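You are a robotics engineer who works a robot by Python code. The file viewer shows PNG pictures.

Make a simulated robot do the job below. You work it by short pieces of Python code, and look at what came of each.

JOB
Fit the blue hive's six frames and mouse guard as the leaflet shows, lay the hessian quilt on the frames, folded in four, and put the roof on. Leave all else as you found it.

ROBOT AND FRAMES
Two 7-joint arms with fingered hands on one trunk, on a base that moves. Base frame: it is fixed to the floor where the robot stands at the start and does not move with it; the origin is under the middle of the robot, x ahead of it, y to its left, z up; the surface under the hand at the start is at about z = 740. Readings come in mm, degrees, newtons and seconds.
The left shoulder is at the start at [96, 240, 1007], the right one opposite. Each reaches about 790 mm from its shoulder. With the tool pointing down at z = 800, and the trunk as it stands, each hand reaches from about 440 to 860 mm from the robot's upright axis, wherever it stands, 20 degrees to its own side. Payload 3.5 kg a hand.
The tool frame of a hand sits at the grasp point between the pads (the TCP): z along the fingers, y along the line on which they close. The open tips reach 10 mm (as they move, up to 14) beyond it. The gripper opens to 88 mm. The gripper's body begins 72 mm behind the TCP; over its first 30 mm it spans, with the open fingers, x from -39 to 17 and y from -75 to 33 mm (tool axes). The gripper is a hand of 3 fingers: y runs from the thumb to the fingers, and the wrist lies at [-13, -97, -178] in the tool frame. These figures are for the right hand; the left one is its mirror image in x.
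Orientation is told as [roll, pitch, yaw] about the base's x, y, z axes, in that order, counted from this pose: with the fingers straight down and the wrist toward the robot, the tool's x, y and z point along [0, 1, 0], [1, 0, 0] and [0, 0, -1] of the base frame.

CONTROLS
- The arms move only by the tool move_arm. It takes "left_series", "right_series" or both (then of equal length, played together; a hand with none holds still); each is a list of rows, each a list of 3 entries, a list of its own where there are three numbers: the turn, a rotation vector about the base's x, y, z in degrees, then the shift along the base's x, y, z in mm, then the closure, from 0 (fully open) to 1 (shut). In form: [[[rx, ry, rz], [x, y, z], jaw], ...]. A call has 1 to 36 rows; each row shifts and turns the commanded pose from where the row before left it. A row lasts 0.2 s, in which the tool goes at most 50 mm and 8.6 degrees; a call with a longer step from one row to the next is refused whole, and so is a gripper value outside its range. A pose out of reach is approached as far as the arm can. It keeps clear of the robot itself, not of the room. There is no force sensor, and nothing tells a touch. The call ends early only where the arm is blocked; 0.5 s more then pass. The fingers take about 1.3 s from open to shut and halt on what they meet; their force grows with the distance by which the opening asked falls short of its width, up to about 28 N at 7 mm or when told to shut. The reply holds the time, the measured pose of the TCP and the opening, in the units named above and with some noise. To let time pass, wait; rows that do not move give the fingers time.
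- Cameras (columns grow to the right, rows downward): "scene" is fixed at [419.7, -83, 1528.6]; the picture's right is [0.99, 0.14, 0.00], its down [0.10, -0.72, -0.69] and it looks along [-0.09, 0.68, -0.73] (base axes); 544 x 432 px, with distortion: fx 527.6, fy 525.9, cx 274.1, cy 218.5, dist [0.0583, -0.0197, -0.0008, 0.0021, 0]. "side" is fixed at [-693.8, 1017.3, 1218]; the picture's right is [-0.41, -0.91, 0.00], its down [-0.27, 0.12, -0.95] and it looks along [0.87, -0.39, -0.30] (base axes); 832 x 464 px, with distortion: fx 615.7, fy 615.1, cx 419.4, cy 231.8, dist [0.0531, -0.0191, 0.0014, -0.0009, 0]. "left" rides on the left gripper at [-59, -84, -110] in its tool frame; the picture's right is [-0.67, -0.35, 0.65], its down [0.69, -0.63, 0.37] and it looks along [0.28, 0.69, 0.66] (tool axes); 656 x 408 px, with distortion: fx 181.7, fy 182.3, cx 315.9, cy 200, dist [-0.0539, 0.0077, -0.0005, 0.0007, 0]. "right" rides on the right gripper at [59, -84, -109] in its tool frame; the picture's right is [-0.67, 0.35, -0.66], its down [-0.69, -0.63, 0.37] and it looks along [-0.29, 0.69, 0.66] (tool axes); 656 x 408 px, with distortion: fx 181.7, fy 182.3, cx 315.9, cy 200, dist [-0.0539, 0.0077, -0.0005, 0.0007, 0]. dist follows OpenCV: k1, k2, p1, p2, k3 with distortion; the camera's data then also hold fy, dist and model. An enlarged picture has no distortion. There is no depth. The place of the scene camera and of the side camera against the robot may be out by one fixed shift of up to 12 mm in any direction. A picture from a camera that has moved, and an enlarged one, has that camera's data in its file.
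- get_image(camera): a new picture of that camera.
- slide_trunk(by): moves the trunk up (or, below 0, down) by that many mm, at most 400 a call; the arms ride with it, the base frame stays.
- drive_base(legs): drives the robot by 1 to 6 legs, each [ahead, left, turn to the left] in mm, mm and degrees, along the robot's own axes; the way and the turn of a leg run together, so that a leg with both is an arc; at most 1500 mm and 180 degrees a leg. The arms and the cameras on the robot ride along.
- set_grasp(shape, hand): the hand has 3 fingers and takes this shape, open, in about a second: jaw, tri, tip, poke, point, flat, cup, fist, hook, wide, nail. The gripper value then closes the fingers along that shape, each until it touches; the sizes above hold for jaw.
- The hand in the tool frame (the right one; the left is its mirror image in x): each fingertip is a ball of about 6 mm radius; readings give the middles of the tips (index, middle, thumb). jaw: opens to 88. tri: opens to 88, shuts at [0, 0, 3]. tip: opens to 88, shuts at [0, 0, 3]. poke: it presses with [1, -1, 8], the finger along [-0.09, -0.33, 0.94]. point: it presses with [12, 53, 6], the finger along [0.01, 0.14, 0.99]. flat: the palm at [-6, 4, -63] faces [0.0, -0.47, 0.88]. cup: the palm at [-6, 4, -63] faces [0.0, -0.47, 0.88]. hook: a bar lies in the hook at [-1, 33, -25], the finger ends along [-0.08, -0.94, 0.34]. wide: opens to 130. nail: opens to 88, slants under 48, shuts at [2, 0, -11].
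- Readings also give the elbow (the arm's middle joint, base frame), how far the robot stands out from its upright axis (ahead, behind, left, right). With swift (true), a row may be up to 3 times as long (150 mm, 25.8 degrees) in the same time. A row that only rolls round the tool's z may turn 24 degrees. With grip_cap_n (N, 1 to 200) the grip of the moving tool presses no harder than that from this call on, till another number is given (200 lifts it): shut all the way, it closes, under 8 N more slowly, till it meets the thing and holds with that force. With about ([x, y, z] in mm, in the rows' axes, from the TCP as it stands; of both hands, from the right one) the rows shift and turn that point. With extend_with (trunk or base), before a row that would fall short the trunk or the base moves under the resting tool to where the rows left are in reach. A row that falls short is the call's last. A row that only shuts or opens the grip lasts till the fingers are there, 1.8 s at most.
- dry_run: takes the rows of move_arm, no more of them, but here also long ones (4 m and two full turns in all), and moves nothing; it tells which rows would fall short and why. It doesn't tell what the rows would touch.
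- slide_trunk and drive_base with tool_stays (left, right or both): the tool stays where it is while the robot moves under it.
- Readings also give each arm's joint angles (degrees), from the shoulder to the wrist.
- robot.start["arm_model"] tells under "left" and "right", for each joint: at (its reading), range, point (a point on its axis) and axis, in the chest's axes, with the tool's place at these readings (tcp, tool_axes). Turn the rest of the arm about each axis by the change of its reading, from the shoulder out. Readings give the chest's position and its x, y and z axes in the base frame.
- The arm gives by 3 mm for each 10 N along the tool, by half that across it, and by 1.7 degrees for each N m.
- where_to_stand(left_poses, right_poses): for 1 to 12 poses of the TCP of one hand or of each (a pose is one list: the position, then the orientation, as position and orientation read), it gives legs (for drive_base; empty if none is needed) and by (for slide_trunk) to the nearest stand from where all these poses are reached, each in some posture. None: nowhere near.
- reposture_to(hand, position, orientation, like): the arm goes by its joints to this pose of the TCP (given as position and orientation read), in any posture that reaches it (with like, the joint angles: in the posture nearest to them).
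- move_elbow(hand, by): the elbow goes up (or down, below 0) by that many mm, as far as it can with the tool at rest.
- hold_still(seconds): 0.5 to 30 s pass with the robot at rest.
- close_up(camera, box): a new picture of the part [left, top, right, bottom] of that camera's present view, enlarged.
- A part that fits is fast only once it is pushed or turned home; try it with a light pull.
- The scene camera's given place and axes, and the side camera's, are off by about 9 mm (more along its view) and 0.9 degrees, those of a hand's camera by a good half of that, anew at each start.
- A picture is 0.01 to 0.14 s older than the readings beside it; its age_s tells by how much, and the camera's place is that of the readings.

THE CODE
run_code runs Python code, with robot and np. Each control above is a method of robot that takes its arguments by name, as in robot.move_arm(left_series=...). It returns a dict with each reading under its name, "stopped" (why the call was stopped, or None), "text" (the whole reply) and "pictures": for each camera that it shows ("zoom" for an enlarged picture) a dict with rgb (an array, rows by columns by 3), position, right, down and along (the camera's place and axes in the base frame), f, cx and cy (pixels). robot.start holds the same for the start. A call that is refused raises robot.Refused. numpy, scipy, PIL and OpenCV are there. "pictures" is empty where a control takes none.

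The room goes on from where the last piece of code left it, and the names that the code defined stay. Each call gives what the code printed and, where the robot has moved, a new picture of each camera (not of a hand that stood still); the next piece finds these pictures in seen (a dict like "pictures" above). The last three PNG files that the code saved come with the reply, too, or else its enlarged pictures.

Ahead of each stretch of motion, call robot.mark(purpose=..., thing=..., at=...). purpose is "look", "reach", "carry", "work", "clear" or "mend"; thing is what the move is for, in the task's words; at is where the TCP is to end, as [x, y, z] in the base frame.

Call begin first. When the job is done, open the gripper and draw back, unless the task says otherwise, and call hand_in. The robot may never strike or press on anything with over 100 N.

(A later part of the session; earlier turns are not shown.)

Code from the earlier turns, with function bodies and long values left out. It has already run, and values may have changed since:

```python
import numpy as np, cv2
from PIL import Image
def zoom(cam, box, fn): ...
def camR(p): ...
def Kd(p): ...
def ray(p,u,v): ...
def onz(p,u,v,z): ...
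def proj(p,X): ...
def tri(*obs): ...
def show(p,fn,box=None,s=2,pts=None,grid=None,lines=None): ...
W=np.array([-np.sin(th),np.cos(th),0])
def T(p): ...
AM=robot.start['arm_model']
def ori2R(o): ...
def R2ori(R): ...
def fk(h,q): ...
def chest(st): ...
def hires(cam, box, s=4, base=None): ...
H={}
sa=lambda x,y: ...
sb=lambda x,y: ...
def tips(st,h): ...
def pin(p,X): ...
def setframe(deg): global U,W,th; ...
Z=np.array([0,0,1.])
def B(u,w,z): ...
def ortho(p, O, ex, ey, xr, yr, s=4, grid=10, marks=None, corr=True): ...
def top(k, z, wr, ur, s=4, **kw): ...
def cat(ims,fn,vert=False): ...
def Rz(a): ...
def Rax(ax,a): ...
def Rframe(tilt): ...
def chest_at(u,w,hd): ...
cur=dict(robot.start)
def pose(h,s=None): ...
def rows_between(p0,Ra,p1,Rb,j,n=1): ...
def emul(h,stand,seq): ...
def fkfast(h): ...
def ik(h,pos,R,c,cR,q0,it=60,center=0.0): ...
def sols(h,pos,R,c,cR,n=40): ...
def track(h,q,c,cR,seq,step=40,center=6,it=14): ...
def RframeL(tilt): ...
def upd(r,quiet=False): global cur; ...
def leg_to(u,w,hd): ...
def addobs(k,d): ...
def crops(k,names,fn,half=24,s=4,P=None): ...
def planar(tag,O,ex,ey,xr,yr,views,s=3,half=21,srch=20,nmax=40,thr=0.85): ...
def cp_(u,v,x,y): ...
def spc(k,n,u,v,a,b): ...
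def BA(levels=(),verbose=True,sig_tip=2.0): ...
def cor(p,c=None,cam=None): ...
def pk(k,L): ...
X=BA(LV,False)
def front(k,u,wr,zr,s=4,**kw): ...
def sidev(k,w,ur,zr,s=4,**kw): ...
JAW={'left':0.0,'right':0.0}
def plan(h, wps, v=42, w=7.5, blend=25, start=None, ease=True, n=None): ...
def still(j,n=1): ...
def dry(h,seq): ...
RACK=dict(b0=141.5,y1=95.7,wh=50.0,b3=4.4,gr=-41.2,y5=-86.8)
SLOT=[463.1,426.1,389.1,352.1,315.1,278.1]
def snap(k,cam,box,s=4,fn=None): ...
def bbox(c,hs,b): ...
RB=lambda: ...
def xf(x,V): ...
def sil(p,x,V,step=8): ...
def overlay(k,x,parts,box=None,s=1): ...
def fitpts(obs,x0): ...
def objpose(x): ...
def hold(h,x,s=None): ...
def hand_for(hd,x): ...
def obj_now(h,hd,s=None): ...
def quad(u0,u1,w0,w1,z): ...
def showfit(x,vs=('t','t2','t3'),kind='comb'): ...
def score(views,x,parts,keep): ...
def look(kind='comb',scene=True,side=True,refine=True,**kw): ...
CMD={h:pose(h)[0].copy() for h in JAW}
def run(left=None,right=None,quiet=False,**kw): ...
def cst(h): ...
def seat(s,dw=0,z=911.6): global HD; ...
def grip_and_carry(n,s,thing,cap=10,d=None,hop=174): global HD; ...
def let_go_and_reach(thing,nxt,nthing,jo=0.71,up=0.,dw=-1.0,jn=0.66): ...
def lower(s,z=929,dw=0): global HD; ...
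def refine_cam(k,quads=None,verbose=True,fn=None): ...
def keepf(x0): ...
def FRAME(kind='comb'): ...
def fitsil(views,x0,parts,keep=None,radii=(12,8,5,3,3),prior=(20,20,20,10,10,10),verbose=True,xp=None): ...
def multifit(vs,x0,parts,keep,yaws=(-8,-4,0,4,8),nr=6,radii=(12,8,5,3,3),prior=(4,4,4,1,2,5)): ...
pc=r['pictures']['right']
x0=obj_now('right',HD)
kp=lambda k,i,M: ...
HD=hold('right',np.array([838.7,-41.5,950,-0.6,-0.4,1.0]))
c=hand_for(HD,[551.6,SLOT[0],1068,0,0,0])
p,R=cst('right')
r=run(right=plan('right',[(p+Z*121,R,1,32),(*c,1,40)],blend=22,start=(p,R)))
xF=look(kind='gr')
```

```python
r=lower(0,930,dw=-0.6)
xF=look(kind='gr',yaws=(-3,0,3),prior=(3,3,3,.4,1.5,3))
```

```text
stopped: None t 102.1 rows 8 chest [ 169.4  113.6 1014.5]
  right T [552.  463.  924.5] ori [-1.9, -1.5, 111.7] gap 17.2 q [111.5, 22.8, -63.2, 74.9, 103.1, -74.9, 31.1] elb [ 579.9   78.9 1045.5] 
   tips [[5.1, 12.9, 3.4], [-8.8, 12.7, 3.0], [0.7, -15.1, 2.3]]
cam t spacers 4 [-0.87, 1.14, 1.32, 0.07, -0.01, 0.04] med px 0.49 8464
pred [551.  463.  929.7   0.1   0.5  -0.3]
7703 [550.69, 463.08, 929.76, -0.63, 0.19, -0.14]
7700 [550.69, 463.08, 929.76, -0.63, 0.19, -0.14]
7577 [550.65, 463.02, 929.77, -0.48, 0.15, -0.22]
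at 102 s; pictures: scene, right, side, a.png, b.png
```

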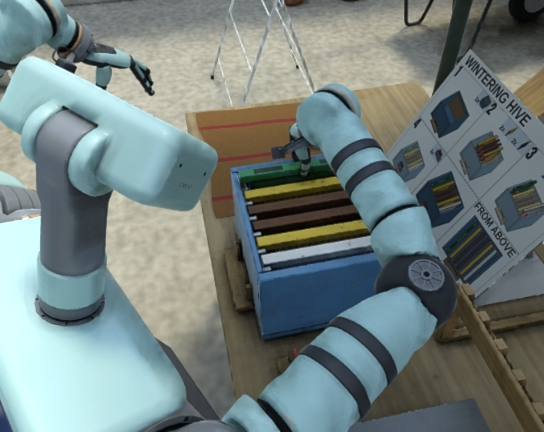

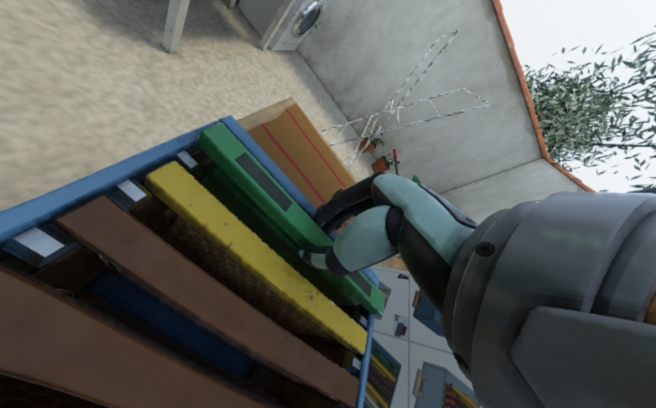

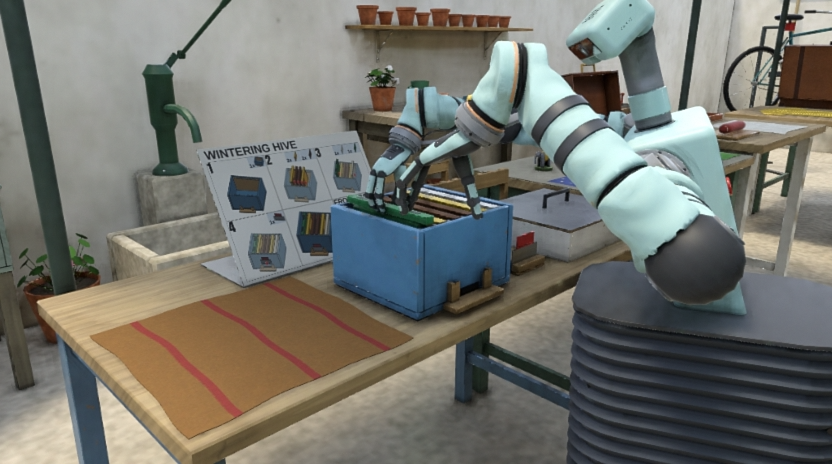

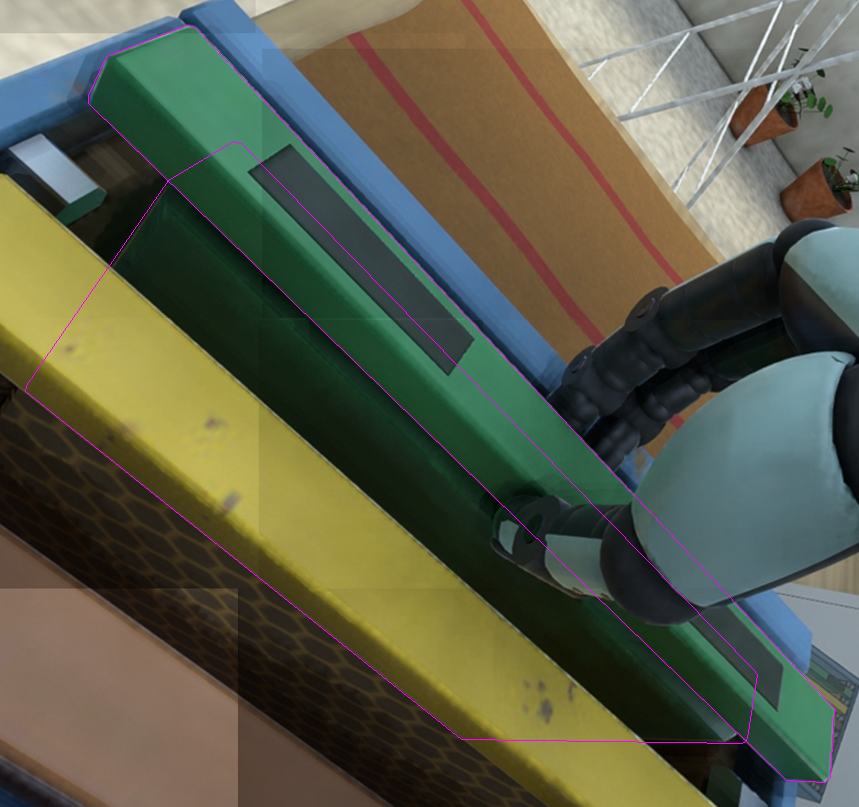

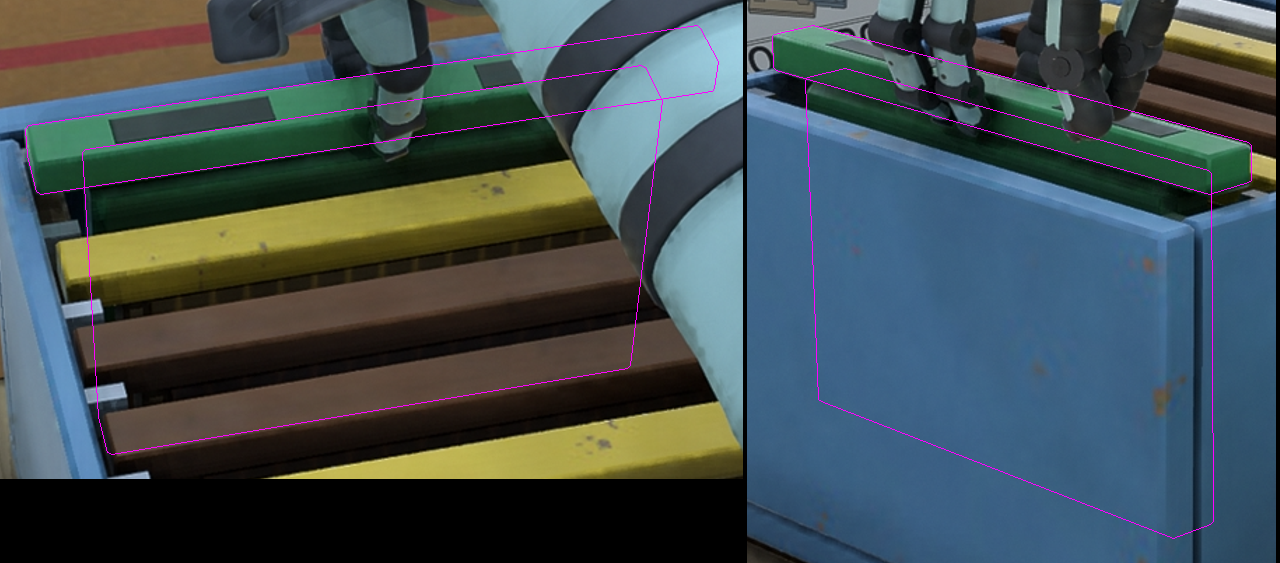

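```python
xF[3]=-0.3
r=seat(0,-0.9,z=918.8)
xF=look(kind='gr',yaws=(-2,0,2),prior=(3,3,3,.3,1.5,3))
```

```text
stopped: None t 103.0 rows 3 chest [ 169.3  113.6 1014.5]
  right T [551.9 463.9 912.7] ori [-2.1, -1.8, 112.3] gap 17.2 q [109.9, 22.8, -63.4, 75.6, 101.6, -73.5, 30.1] elb [ 580.4   76.8 1039.1] 
   tips [[5.1, 12.9, 3.4], [-8.8, 12.7, 3.0], [0.7, -15.1, 2.3]]
cam t spacers 5 [0.68, -1.04, 0.97, 0.0, -0.04, -0.01] med px 0.46 5481
pred [550.6 463.9 918.    0.   -0.    0.4]
5224 [549.55, 462.87, 918.16, 1.08, 0.15, 0.25]
5197 [549.56, 462.86, 918.18, 1.03, 0.17, 0.26]
4941 [550.17, 462.57, 918.66, -0.12, 0.62, 0.65]
at 103 s; pictures: scene, right, side, a.png, b.png
```

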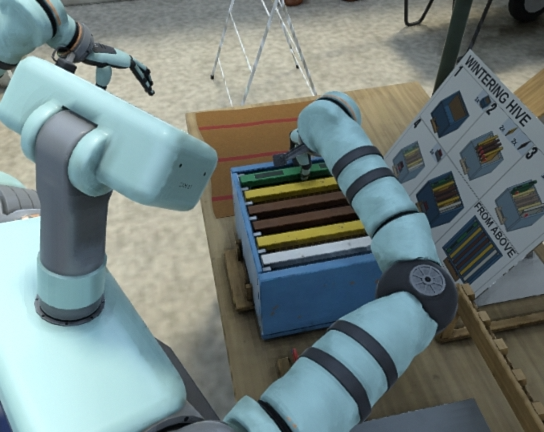

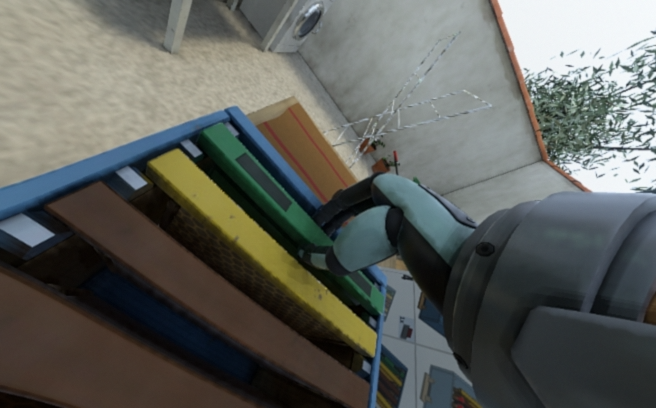

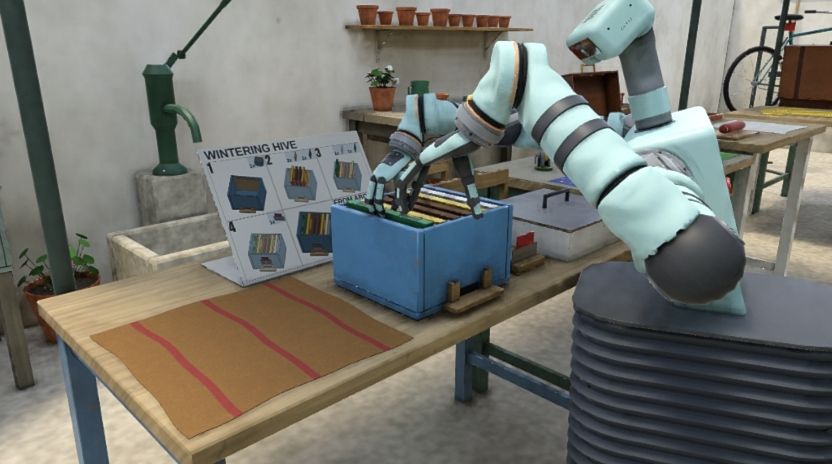

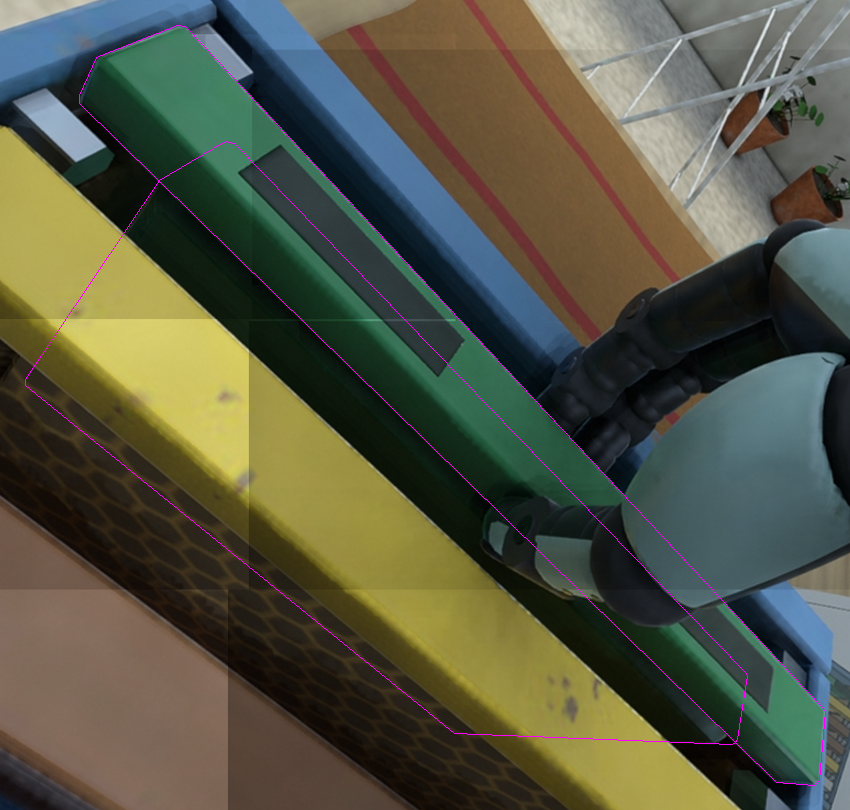

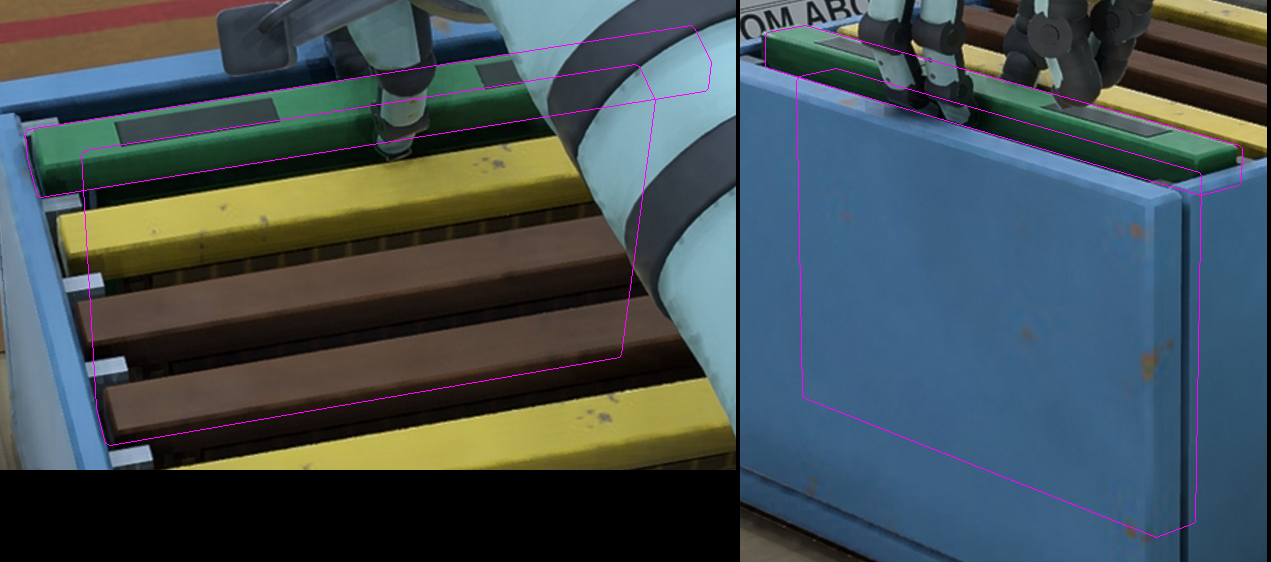

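```python
r=let_go_and_reach('green frame',None,None,jo=0.725,up=0.8,dw=-0.5)
cat([top(k,800,(300,440),(385,435),8,grid=5) for k in ['r2','r1','l0']],'a.png',True)
cat([front(k,414,(290,450),(745,815),7,grid=5) for k in ['l2','l1','sd0']],'b.png',True)
cat([front(k,465.5,(80,200),(740,830),5,grid=10) for k in ['r0','r3','sd0']]+[top('g1',820,(85,195),(450,480),5)],'c.png')
print(T(X['gplL']),T(X['gplR']),T(X['rK']))
```

```text
[552.8 463.2 941.4] 24.2
[465.2 182.5 791.6] [465.3  93.7 791.8] [427.7 313.1 806.5]
at 105 s; pictures: scene, right, side, a.png, b.png
```

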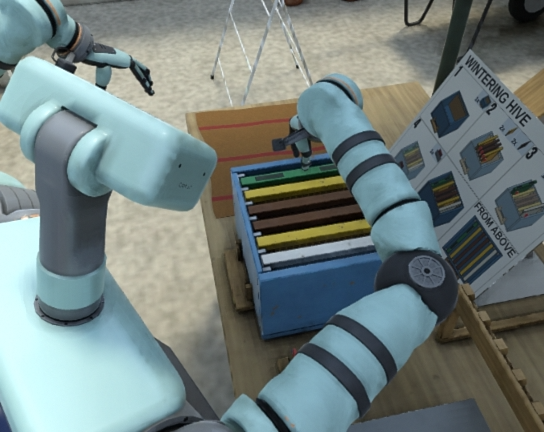

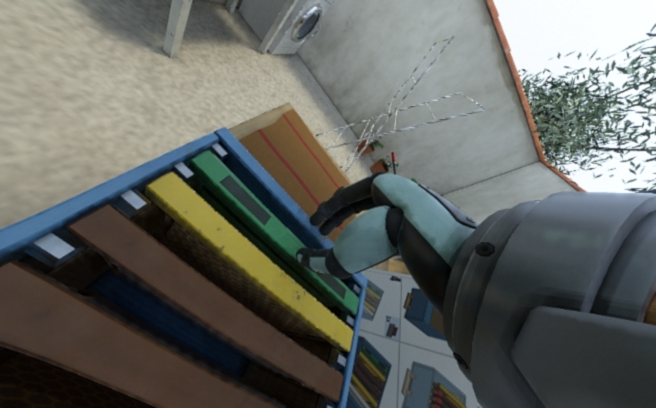

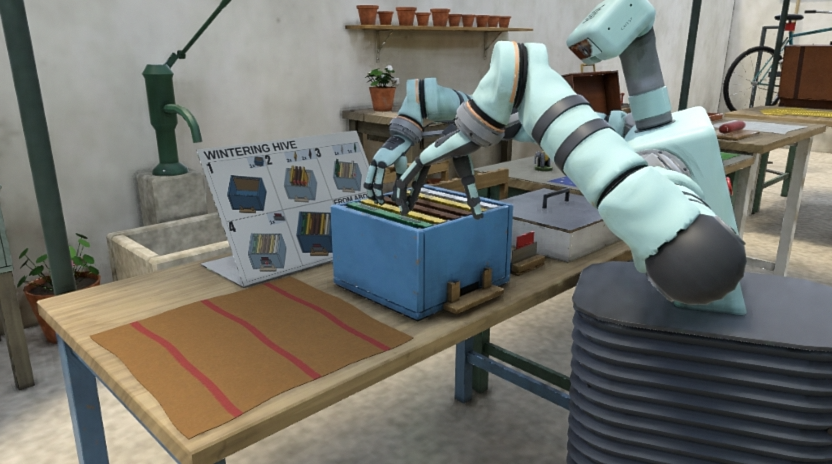

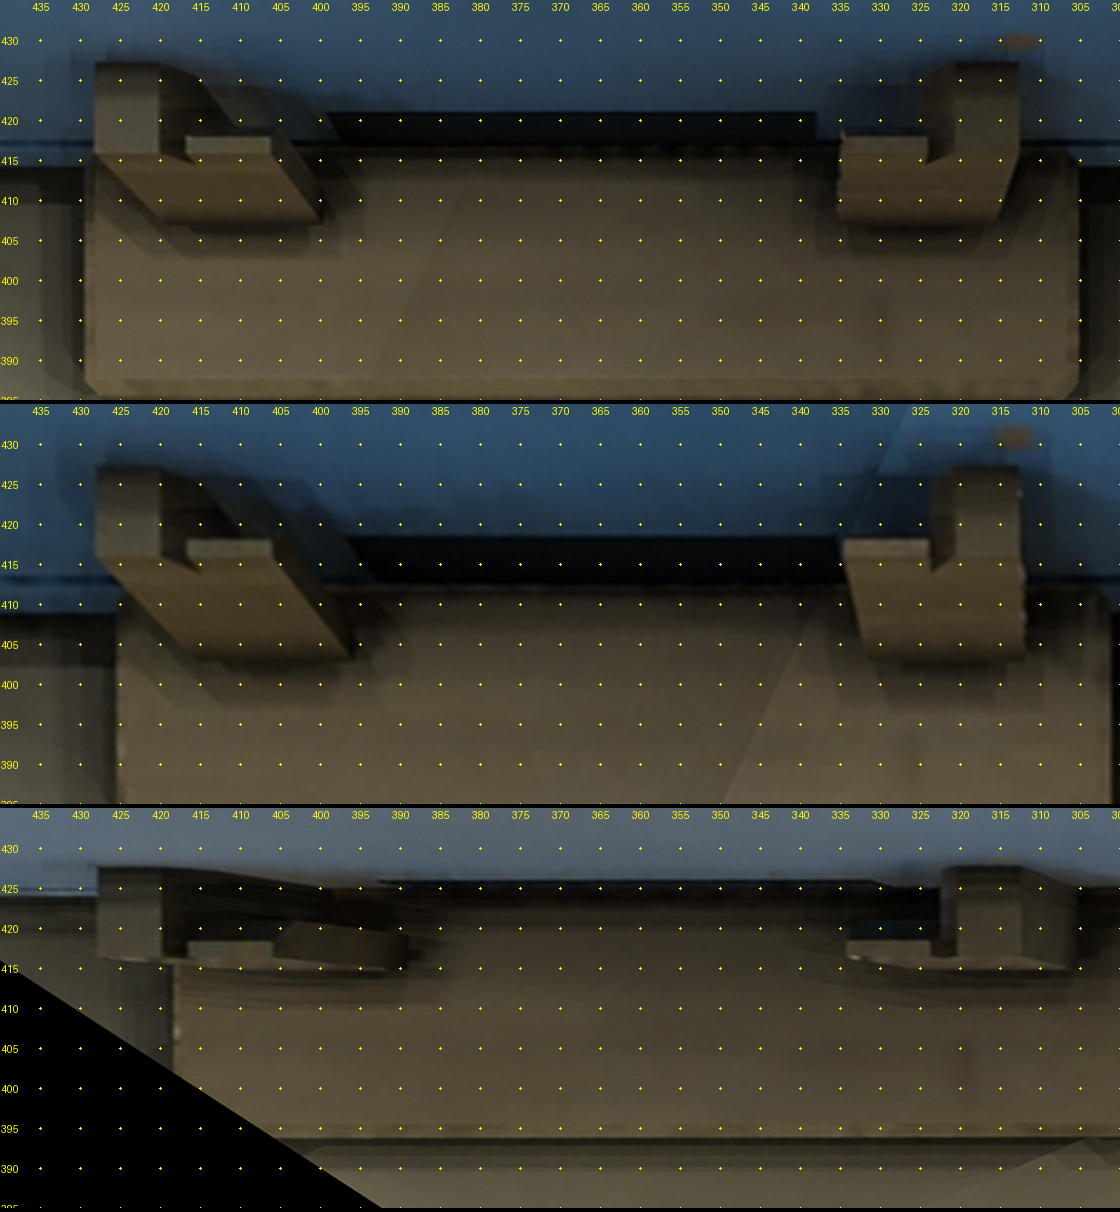

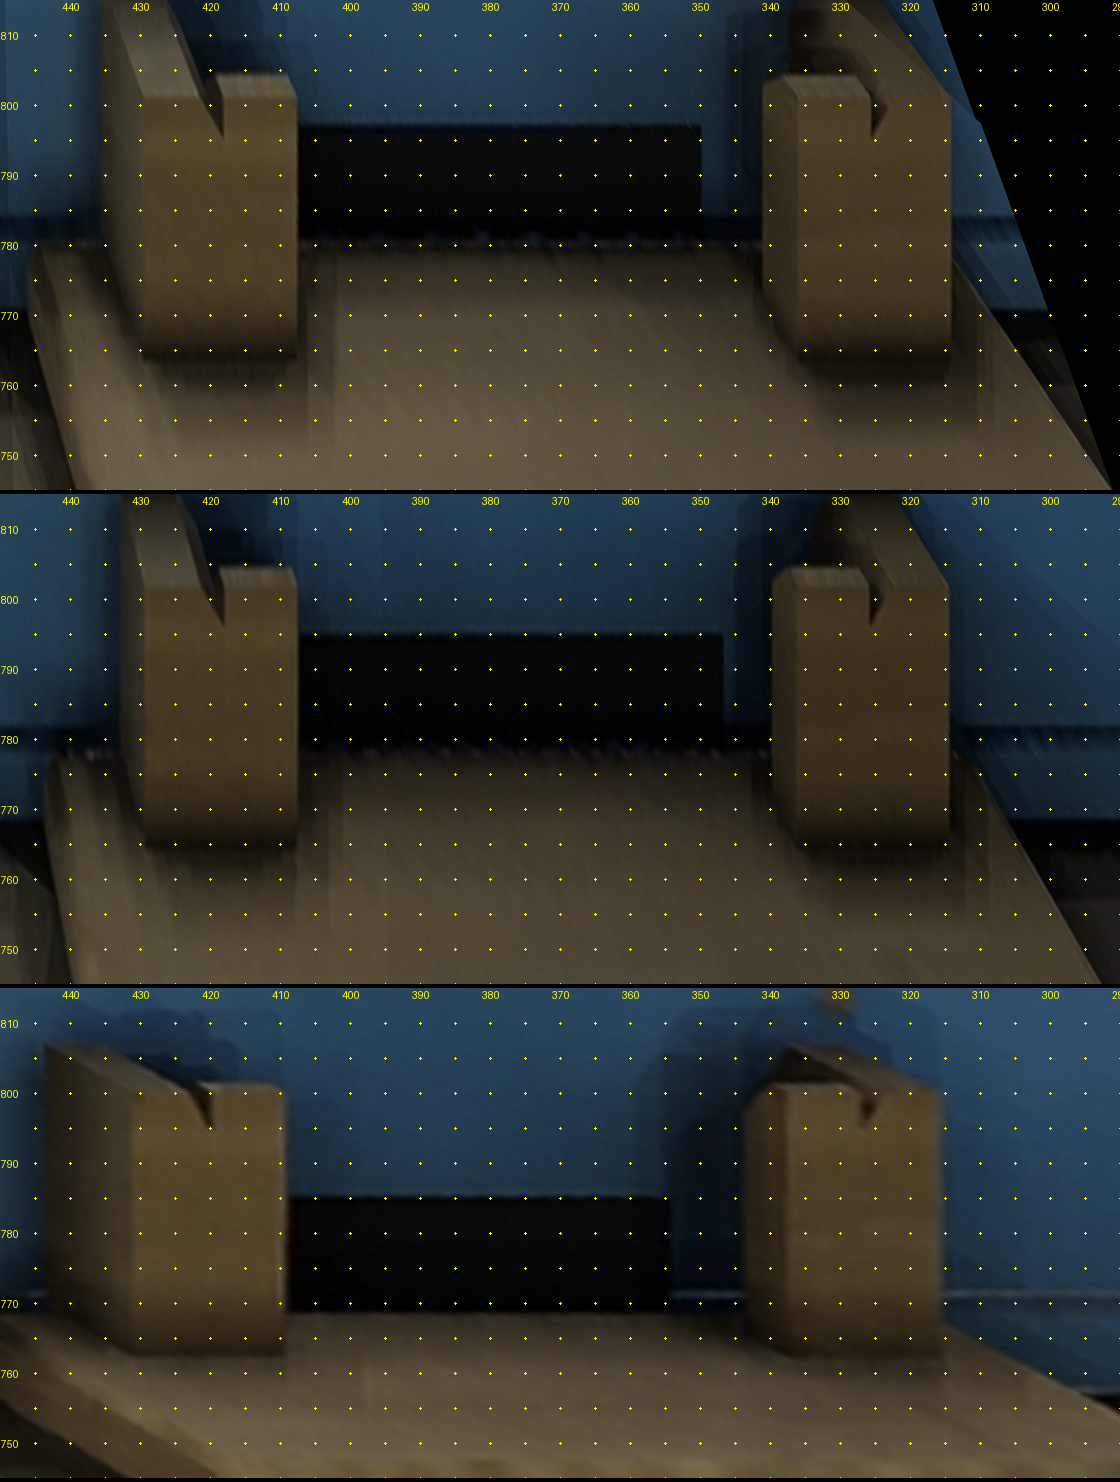

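```python
cat([front(k,465.3,(80,200),(740,830),4,grid=10) for k in ['r0','r3','sd0']],'a.png')
top('g1',820,(85,195),(450,480),10,grid=5).save('b.png')
def RgR(t): return Rframe(t)
qn=np.array(cur['right_joint angles'])
for hd in [0,10,20]:
  for u,w in [(-60,330),(0,330),(-60,420),(0,420),(40,480)]:
    for t in [40]:
        c,R=chest_at(u,w,hd); R3=Rframe(t)
        seq=[(B(450,250,960),Rframe(25)),(B(430,138,860),R3),(B(465,138,807),R3),(B(465,138,860),R3),(B(395,200,865),R3),(B(415,370,870),R3),(B(421,370,823),R3),(B(380,370,870),R3)]
        lg=track('right',np.array([110,50,-55,105,110,-85,40.]),c,R,seq)[1:]; mg=np.array([l[3] for l in lg])
        print(hd,u,w,t,'err',np.round([l[1] for l in lg]).astype(int).tolist(),'marg',np.round(mg.min(0)).astype(int).tolist(),'elb',T(lg[1][2]),T(lg[5][2]))
```

```text
0 -60 330 40 err [0, 0, 0, 13, 7, 0, 0] marg [102, 40, 105, 2, 64, 37, 141] elb [ 181.  -183.3  951.5] [277.2  47.5 793.8]
0 0 330 40 err [24, 9, 0, 57, 51, 0, 4] marg [89, 2, 107, 2, 50, 9, 143] elb [ 185.  -158.5  842. ] [292.3  82.9 753.3]
0 -60 420 40 err [0, 0, 0, 0, 6, 0, 11] marg [67, 19, 124, 2, 46, 2, 107] elb [ 124.1 -115.8  996.7] [227.1  86.7 767.8]
0 0 420 40 err [2, 0, 0, 40, 30, 16, 34] marg [2, 2, 56, 2, 2, 113, 55] elb [ 162.3 -103.8 1100.7] [ 318.6   -4.5 1096.7]
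0 40 480 40 err [2, 0, 0, 40, 77, 72, 99] marg [8, 2, 2, 2, 11, 107, 57] elb [ 119.8  -45.1 1082.5] [ 365.6   81.2 1188.9]
10 -60 330 40 err [1, 0, 0, 33, 60, 57, 62] marg [2, 2, 81, 2, 2, 121, 40] elb [ 234.6  -89.9 1173.9] [ 327.3  -35.1 1092.6]
10 0 330 40 err [30, 16, 6, 65, 62, 42, 69] marg [2, 2, 58, 2, 58, 108, 120] elb [ 220.3 -170.4 1086. ] [ 387.4  -32.3 1097.8]
10 -60 420 40 err [0, 0, 0, 20, 36, 22, 50] marg [11, 2, 2, 2, 22, 107, 65] elb [ 140.2  -80.2 1090.3] [ 333.4   90.6 1189.3]
10 0 420 40 err [17, 0, 0, 57, 78, 66, 90] marg [3, 2, 2, 2, 22, 112, 71] elb [ 135.6  -81.3 1081.7] [ 392.8  108.7 1202.8]
10 40 480 40 err [45, 19, 17, 61, 111, 113, 125] marg [2, 2, 2, 2, 2, 98, 42] elb [ 117.2   -4.3 1097.4] [ 333.8   12.4 1113.6]
20 -60 330 40 err [24, 12, 0, 59, 65, 27, 50] marg [5, 2, 2, 2, 2, 101, 58] elb [ 170.8 -142.  1065.6] [ 382.3  135.2 1211.6]
20 0 330 40 err [44, 31, 22, 85, 88, 39, 61] marg [2, 2, 51, 2, 35, 92, 96] elb [ 197.  -159.  1069.2] [ 444.4   40.4 1097.6]
20 -60 420 40 err [20, 0, 0, 34, 56, 51, 78] marg [11, 2, 2, 2, 2, 131, 55] elb [ 120.5  -49.8 1080.7] [ 330.9   35.2 1133.4]
20 0 420 40 err [70, 38, 38, 77, 98, 95, 120] marg [7, 2, 2, 2, 2, 128, 39] elb [ 161.5  -34.8 1124.5] [ 382.4   25.4 1127.8]
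20 40 480 40 err [146, 93, 81, 113, 117, 113, 141] marg [4, 2, 2, 2, 2, 91, 42] elb [ 203.1   29.1 1134.7] [ 227.5    5.8 1005.4]
at 105 s; pictures: a.png, b.png
```

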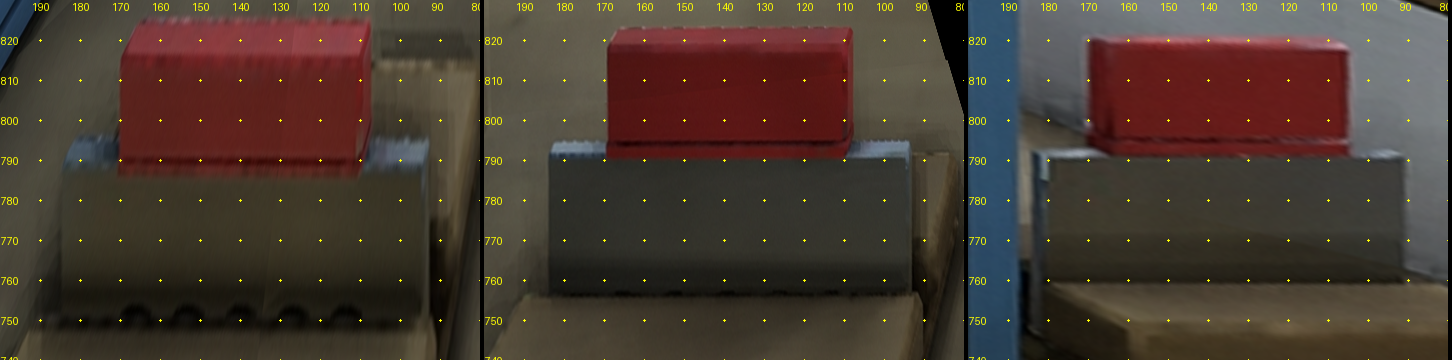

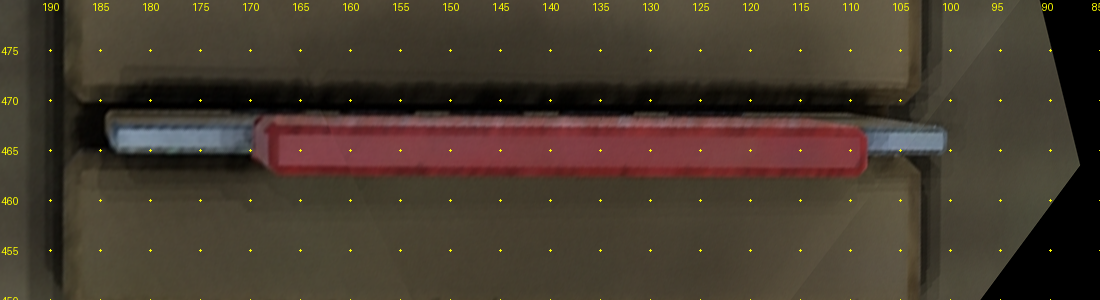

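```python
def fam(h,pos,R,c,cR,n=60,branch=-1):
    rg=np.array(AM[h]['range']); out=[]
    for q,pts in sols(h,pos,R,c,cR,n):
        if np.sign(q[5])==branch: out.append((np.minimum(q-rg[:,0],rg[:,1]-q).min(),q,T(pts[3])))
    return sorted(out,key=lambda a:-a[0])
for hd in [-10,0,10]:
  for u,w in [(-110,300),(-160,300),(-110,400),(-160,400)]:
    for t in [42]:
        c,R=chest_at(u,w,hd); R3=Rframe(t)
        seq=[(B(400,250,960),Rframe(25)),(B(430,138,860),R3),(B(465,138,807),R3),(B(465,138,860),R3),(B(395,200,865),R3),(B(415,370,870),R3),(B(421,370,823),R3),(B(380,370,870),R3)]
        lg=track('right',np.array([110,50,-55,105,110,-85,40.]),c,R,seq,center=2)[1:]; mg=np.array([l[3] for l in lg])
        print(hd,u,w,t,'err',np.round([l[1] for l in lg]).astype(int).tolist(),'marg',np.round(mg.min(0)).astype(int).tolist(),'elb',T(lg[1][2]),T(lg[5][2]),np.round(lg[5][0]))
```

```text
-10 -110 300 42 err [0, 0, 0, 0, 0, 0, 0] marg [81, 43, 87, 17, 76, 80, 136] elb [ 162.4 -164.8  893.9] [254.1  -0.4 897. ] [ 84.  20. -60. 104.  57. -73.   3.]
-10 -160 300 42 err [0, 0, 0, 0, 0, 0, 0] marg [81, 41, 90, 29, 73, 87, 127] elb [ 137.4 -137.   890.3] [207.6  12.6 901.1] [ 85.  18. -57.  92.  60. -66.  -9.]
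-10 -110 400 42 err [0, 0, 0, 0, 0, 0, 0] marg [91, 57, 96, 17, 60, 82, 116] elb [111.6 -99.8 890.8] [216.6  15.9 877.7] [ 73.  34. -51. 116.  64. -72.  -7.]
-10 -160 400 42 err [0, 0, 0, 0, 0, 0, 0] marg [89, 54, 99, 29, 59, 87, 110] elb [ 98.7 -71.4 884.7] [176.7  33.3 880.7] [ 75.  31. -48. 104.  68. -68. -18.]
0 -110 300 42 err [0, 0, 0, 0, 0, 0, 0] marg [86, 56, 90, 7, 77, 74, 141] elb [ 176.2 -182.3  925. ] [291.3  -5.2 895. ] [ 79.  33. -57. 116.  56. -78.  12.]
0 -160 300 42 err [0, 0, 0, 0, 0, 0, 0] marg [86, 55, 93, 18, 72, 82, 132] elb [ 151.7 -158.1  911. ] [243.9   1.8 897.3] [ 79.  32. -54. 105.  59. -71.   1.]
0 -110 400 42 err [0, 0, 0, 0, 0, 0, 0] marg [96, 57, 100, 8, 55, 81, 113] elb [ 116.1 -117.7  944.3] [246.5   3.5 888.4] [ 67.  49. -47. 126.  63. -73.   1.]
0 -160 400 42 err [0, 0, 0, 0, 0, 0, 0] marg [96, 69, 102, 19, 55, 86, 110] elb [103.2 -92.5 914.6] [205.4  16.8 888.7] [ 69.  46. -45. 115.  66. -69.  -9.]
10 -110 300 42 err [0, 0, 0, 7, 1, 0, 0] marg [103, 42, 113, 2, 76, 43, 145] elb [ 187.8 -185.3 1003.9] [251.1  63.7 776.3] [  52.   21.  -28.  125.   57. -104.   -2.]
10 -160 300 42 err [0, 0, 0, 0, 0, 0, 0] marg [92, 54, 97, 10, 71, 78, 134] elb [ 161.5 -169.8  968.6] [275.4  -5.2 902. ] [ 73.  46. -50. 117.  58. -74.   9.]
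10 -110 400 42 err [0, 0, 0, 0, 0, 0, 8] marg [86, 24, 60, 2, 13, 13, 59] elb [ 144.9  -88.9 1093.5] [259.7   3.8 877.9] [ 52.  58. -33. 136.  63. -77.   4.]
10 -160 400 42 err [0, 0, 0, 0, 0, 0, 0] marg [103, 32, 105, 9, 12, 90, 70] elb [ 119.   -91.  1043.4] [227.6   2.9 913.8] [ 60.  63. -40. 126.  64. -65.  -2.]
at 105 s; pictures: none, as the robot has not moved
```

```python
for k in seen: seen[k]['cam']=k
print('far leg',T(onz(cor(seen['right']),167,50,0)),'washer',T(onz(cor(seen['right']),272,52,0)))
GP=B(465.2,138.3,807)
robot.mark(purpose='reach',thing='mouse guard',at=GP.tolist())
p,R=pose('right')
r=run(right=plan('right',[(p+Z*38-W*25,R,0.6,25)]),quiet=True)
r=upd(robot.set_grasp(shape='tip',hand='right'),True); JAW['right']=0.0; print(r['right_fingertips'],r['right_finger_gap'])
lg=leg_to(-130,350,0); print(lg)
r=upd(robot.drive_base(legs=[lg]))
CMD={h:pose(h)[0].copy() for h in JAW}
```

```text
far leg [-542.4 1452.     0. ] washer [-510.6 2767.8    0. ]
[[0.6, 45.8, 3.2], [-7.8, -4.2, -36.2], [0.3, -48.4, 2.0]] 79.2
[-175.8, 312.8, -24.53]
stopped: None t 109.5
left T [ 234.6  769.  1006. ] ori [0.0, 0.3, 20.6] gap 88.0 q [-26.6, 82.2, 85.4, 126.7, 134.0, -110.8, 62.3] elb [ -74.8  885.3 1017.1]
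right T [422.4 479.4 979.1] ori [-2.0, -2.0, 87.7] gap 79.2 q [115.2, 28.3, -60.2, 79.1, 109.9, -80.3, 33.2] elb [ 296.3  122.  1075.6]
base [-130.5  342.4] -0.1 chest [ -59.4  344.1 1014.1] [0.8864, 0.3344, -0.3202] [-104.0, 350.0]
at 110 s; pictures: scene, right, left, side
```

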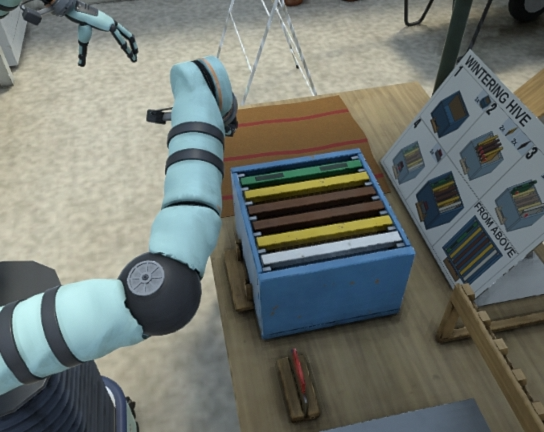

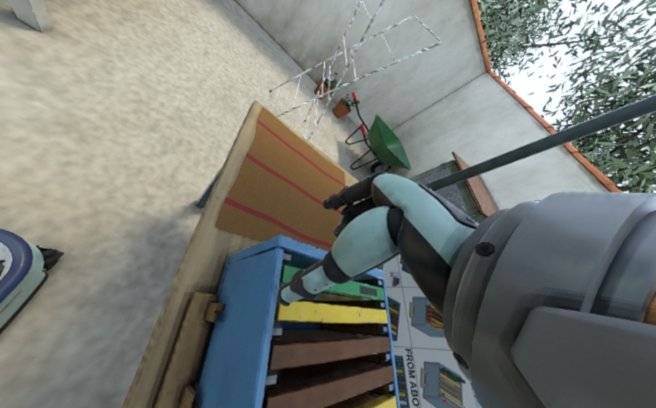

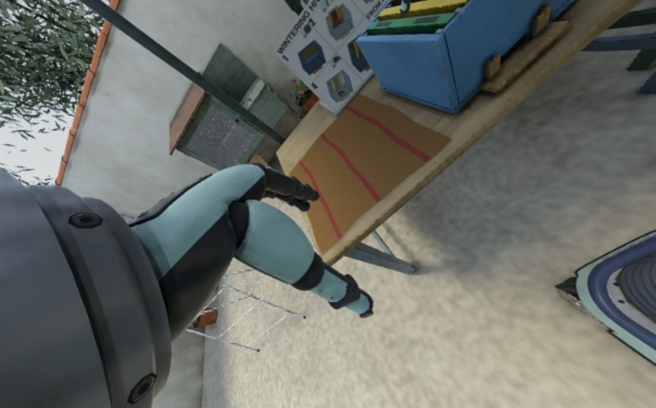

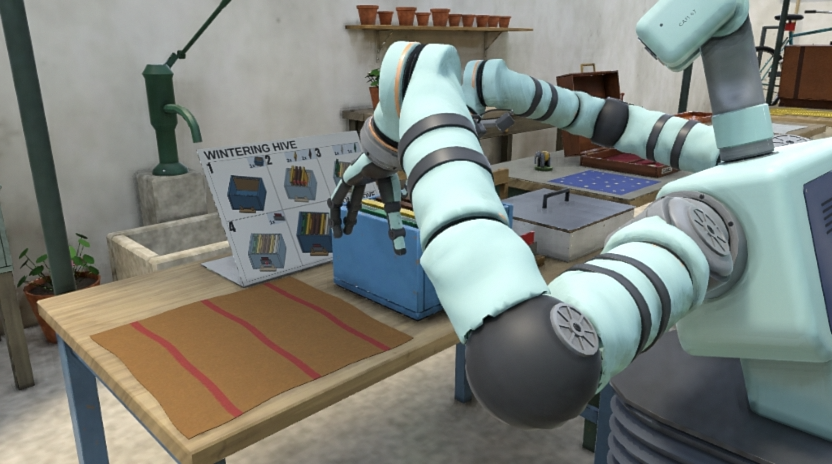

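```python
snap('sc5','scene',[215,135,425,345],5)
top('sc5',912.4,(225,515),(415,690),4,marks=[[(w-10,439.5),(w-10,663.7),(w+10,663.7),(w+10,439.5),(w-10,439.5)] for w in SLOT]).save('a.png')
snap('l5','left',[270,0,600,270],4)
Rg=Rframe(42)
print(dry('right',[(B(400,250,970),Rframe(25)),(B(425,138,860),Rg),(GP,Rg),(GP+Z*50,Rg),(B(395,200,865),Rg),(B(415,370,870),Rg),(B(421,370,823),Rg),(B(380,370,870),Rg)]))
z=zoom('right',[270,150,420,320],'b.png')
```

```text
every row is in reach
right fingertips at the last pose, as now bent (base frame): [[208.0, 526.0, 868.0], [204.0, 472.0, 905.0], [241.0, 436.0, 870.0]]
b.png 2.35 times; it has an f, cx and cy of its own (412, 656, 3) 426.4 256.4 119.3
at 123 s; pictures: scene, side, a.png, b.png
```

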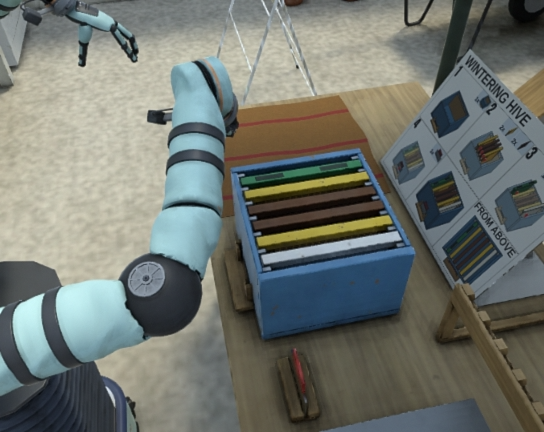

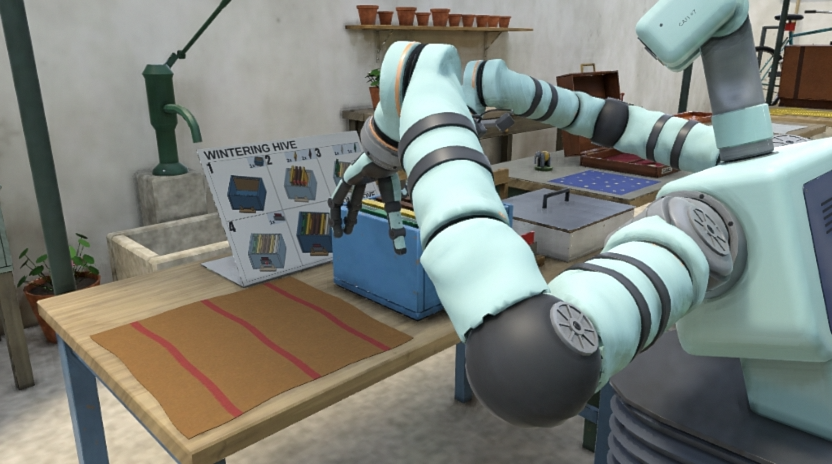

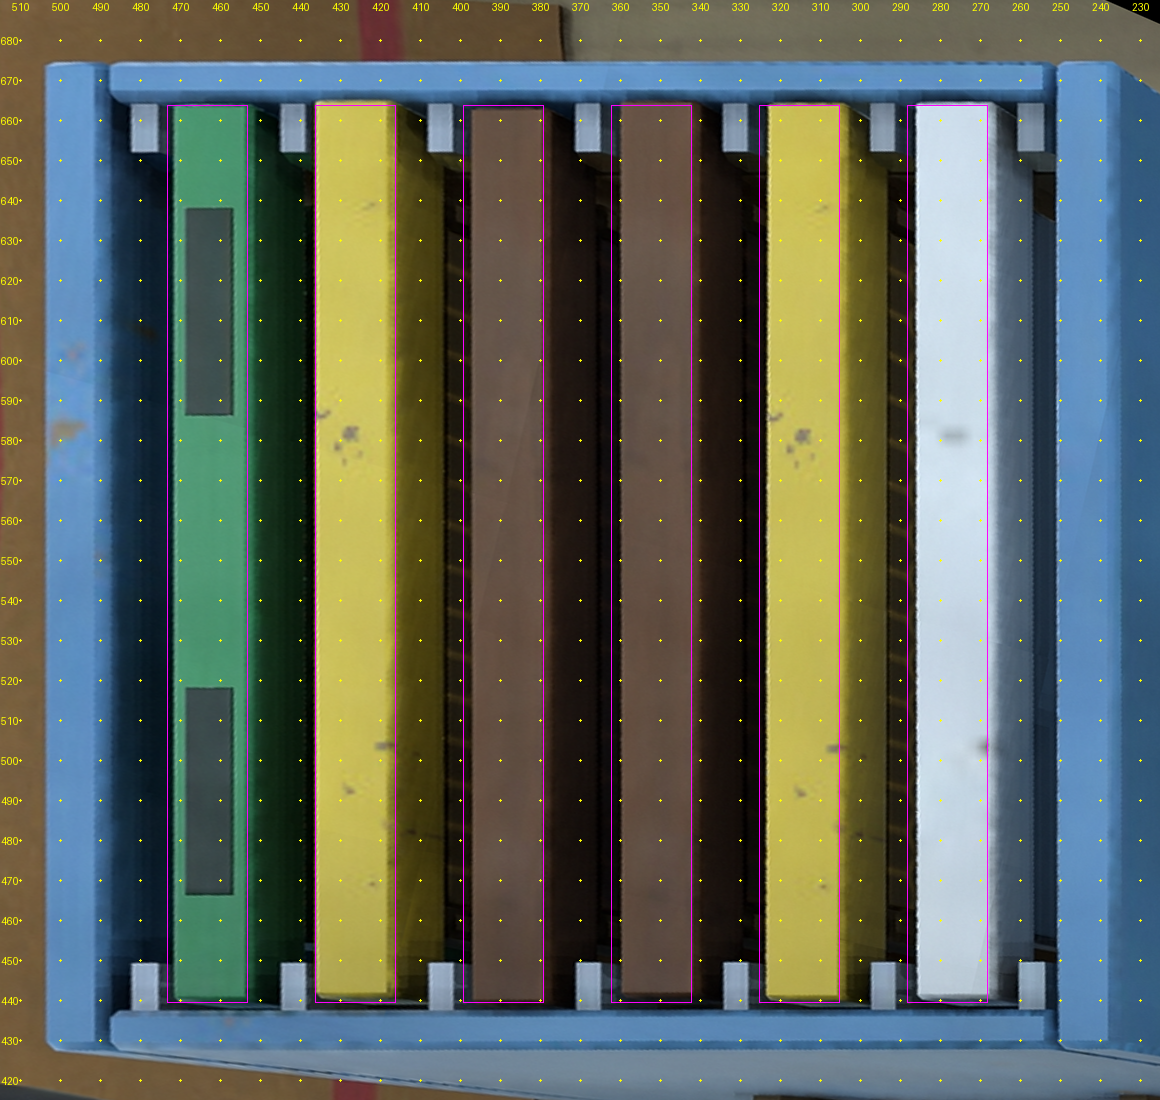

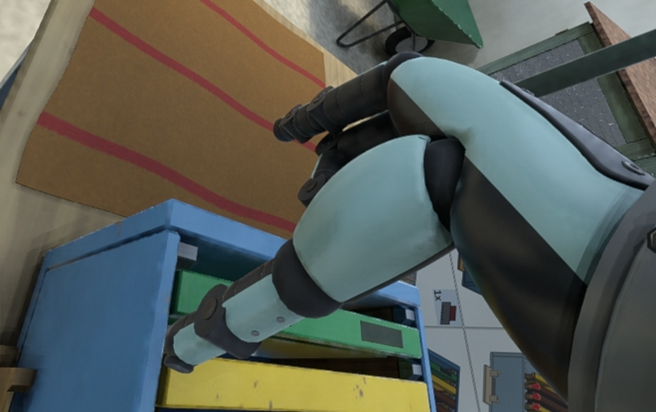

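```python
GP=B(465.2,138.6,808)-Rg@np.array([0.5,0,2.8])
robot.mark(purpose='reach',thing='mouse guard',at=GP.tolist())
rows=plan('right',[(B(400,165,965),Rframe(26),0.0,40),(GP-Rg[:,2]*50,Rg,0.0,34),(GP,Rg,0.0,15)],blend=[45,25],start=cst('right'))
r=run(right=rows)
snap('t','right',[190,100,420,340],4,'a.png')
snap('t2','scene',[255,325,345,432],6,'b.png')
```

```text
stopped: None t 127.8 rows 16 chest [ -61.5  344.4 1014.3]
  right T [462.7 139.5 811.6] ori [-41.8, 0.2, 111.2] gap 79.2 q [52.7, 72.0, -33.1, 113.5, 91.7, -48.5, -45.2] elb [ 138.3 -148.   936.5] 
   tips [[0.6, 45.8, 3.2], [-7.6, -3.2, -39.7], [0.2, -50.0, 1.3]]
at 134 s; pictures: scene, right, side, a.png, b.png
```

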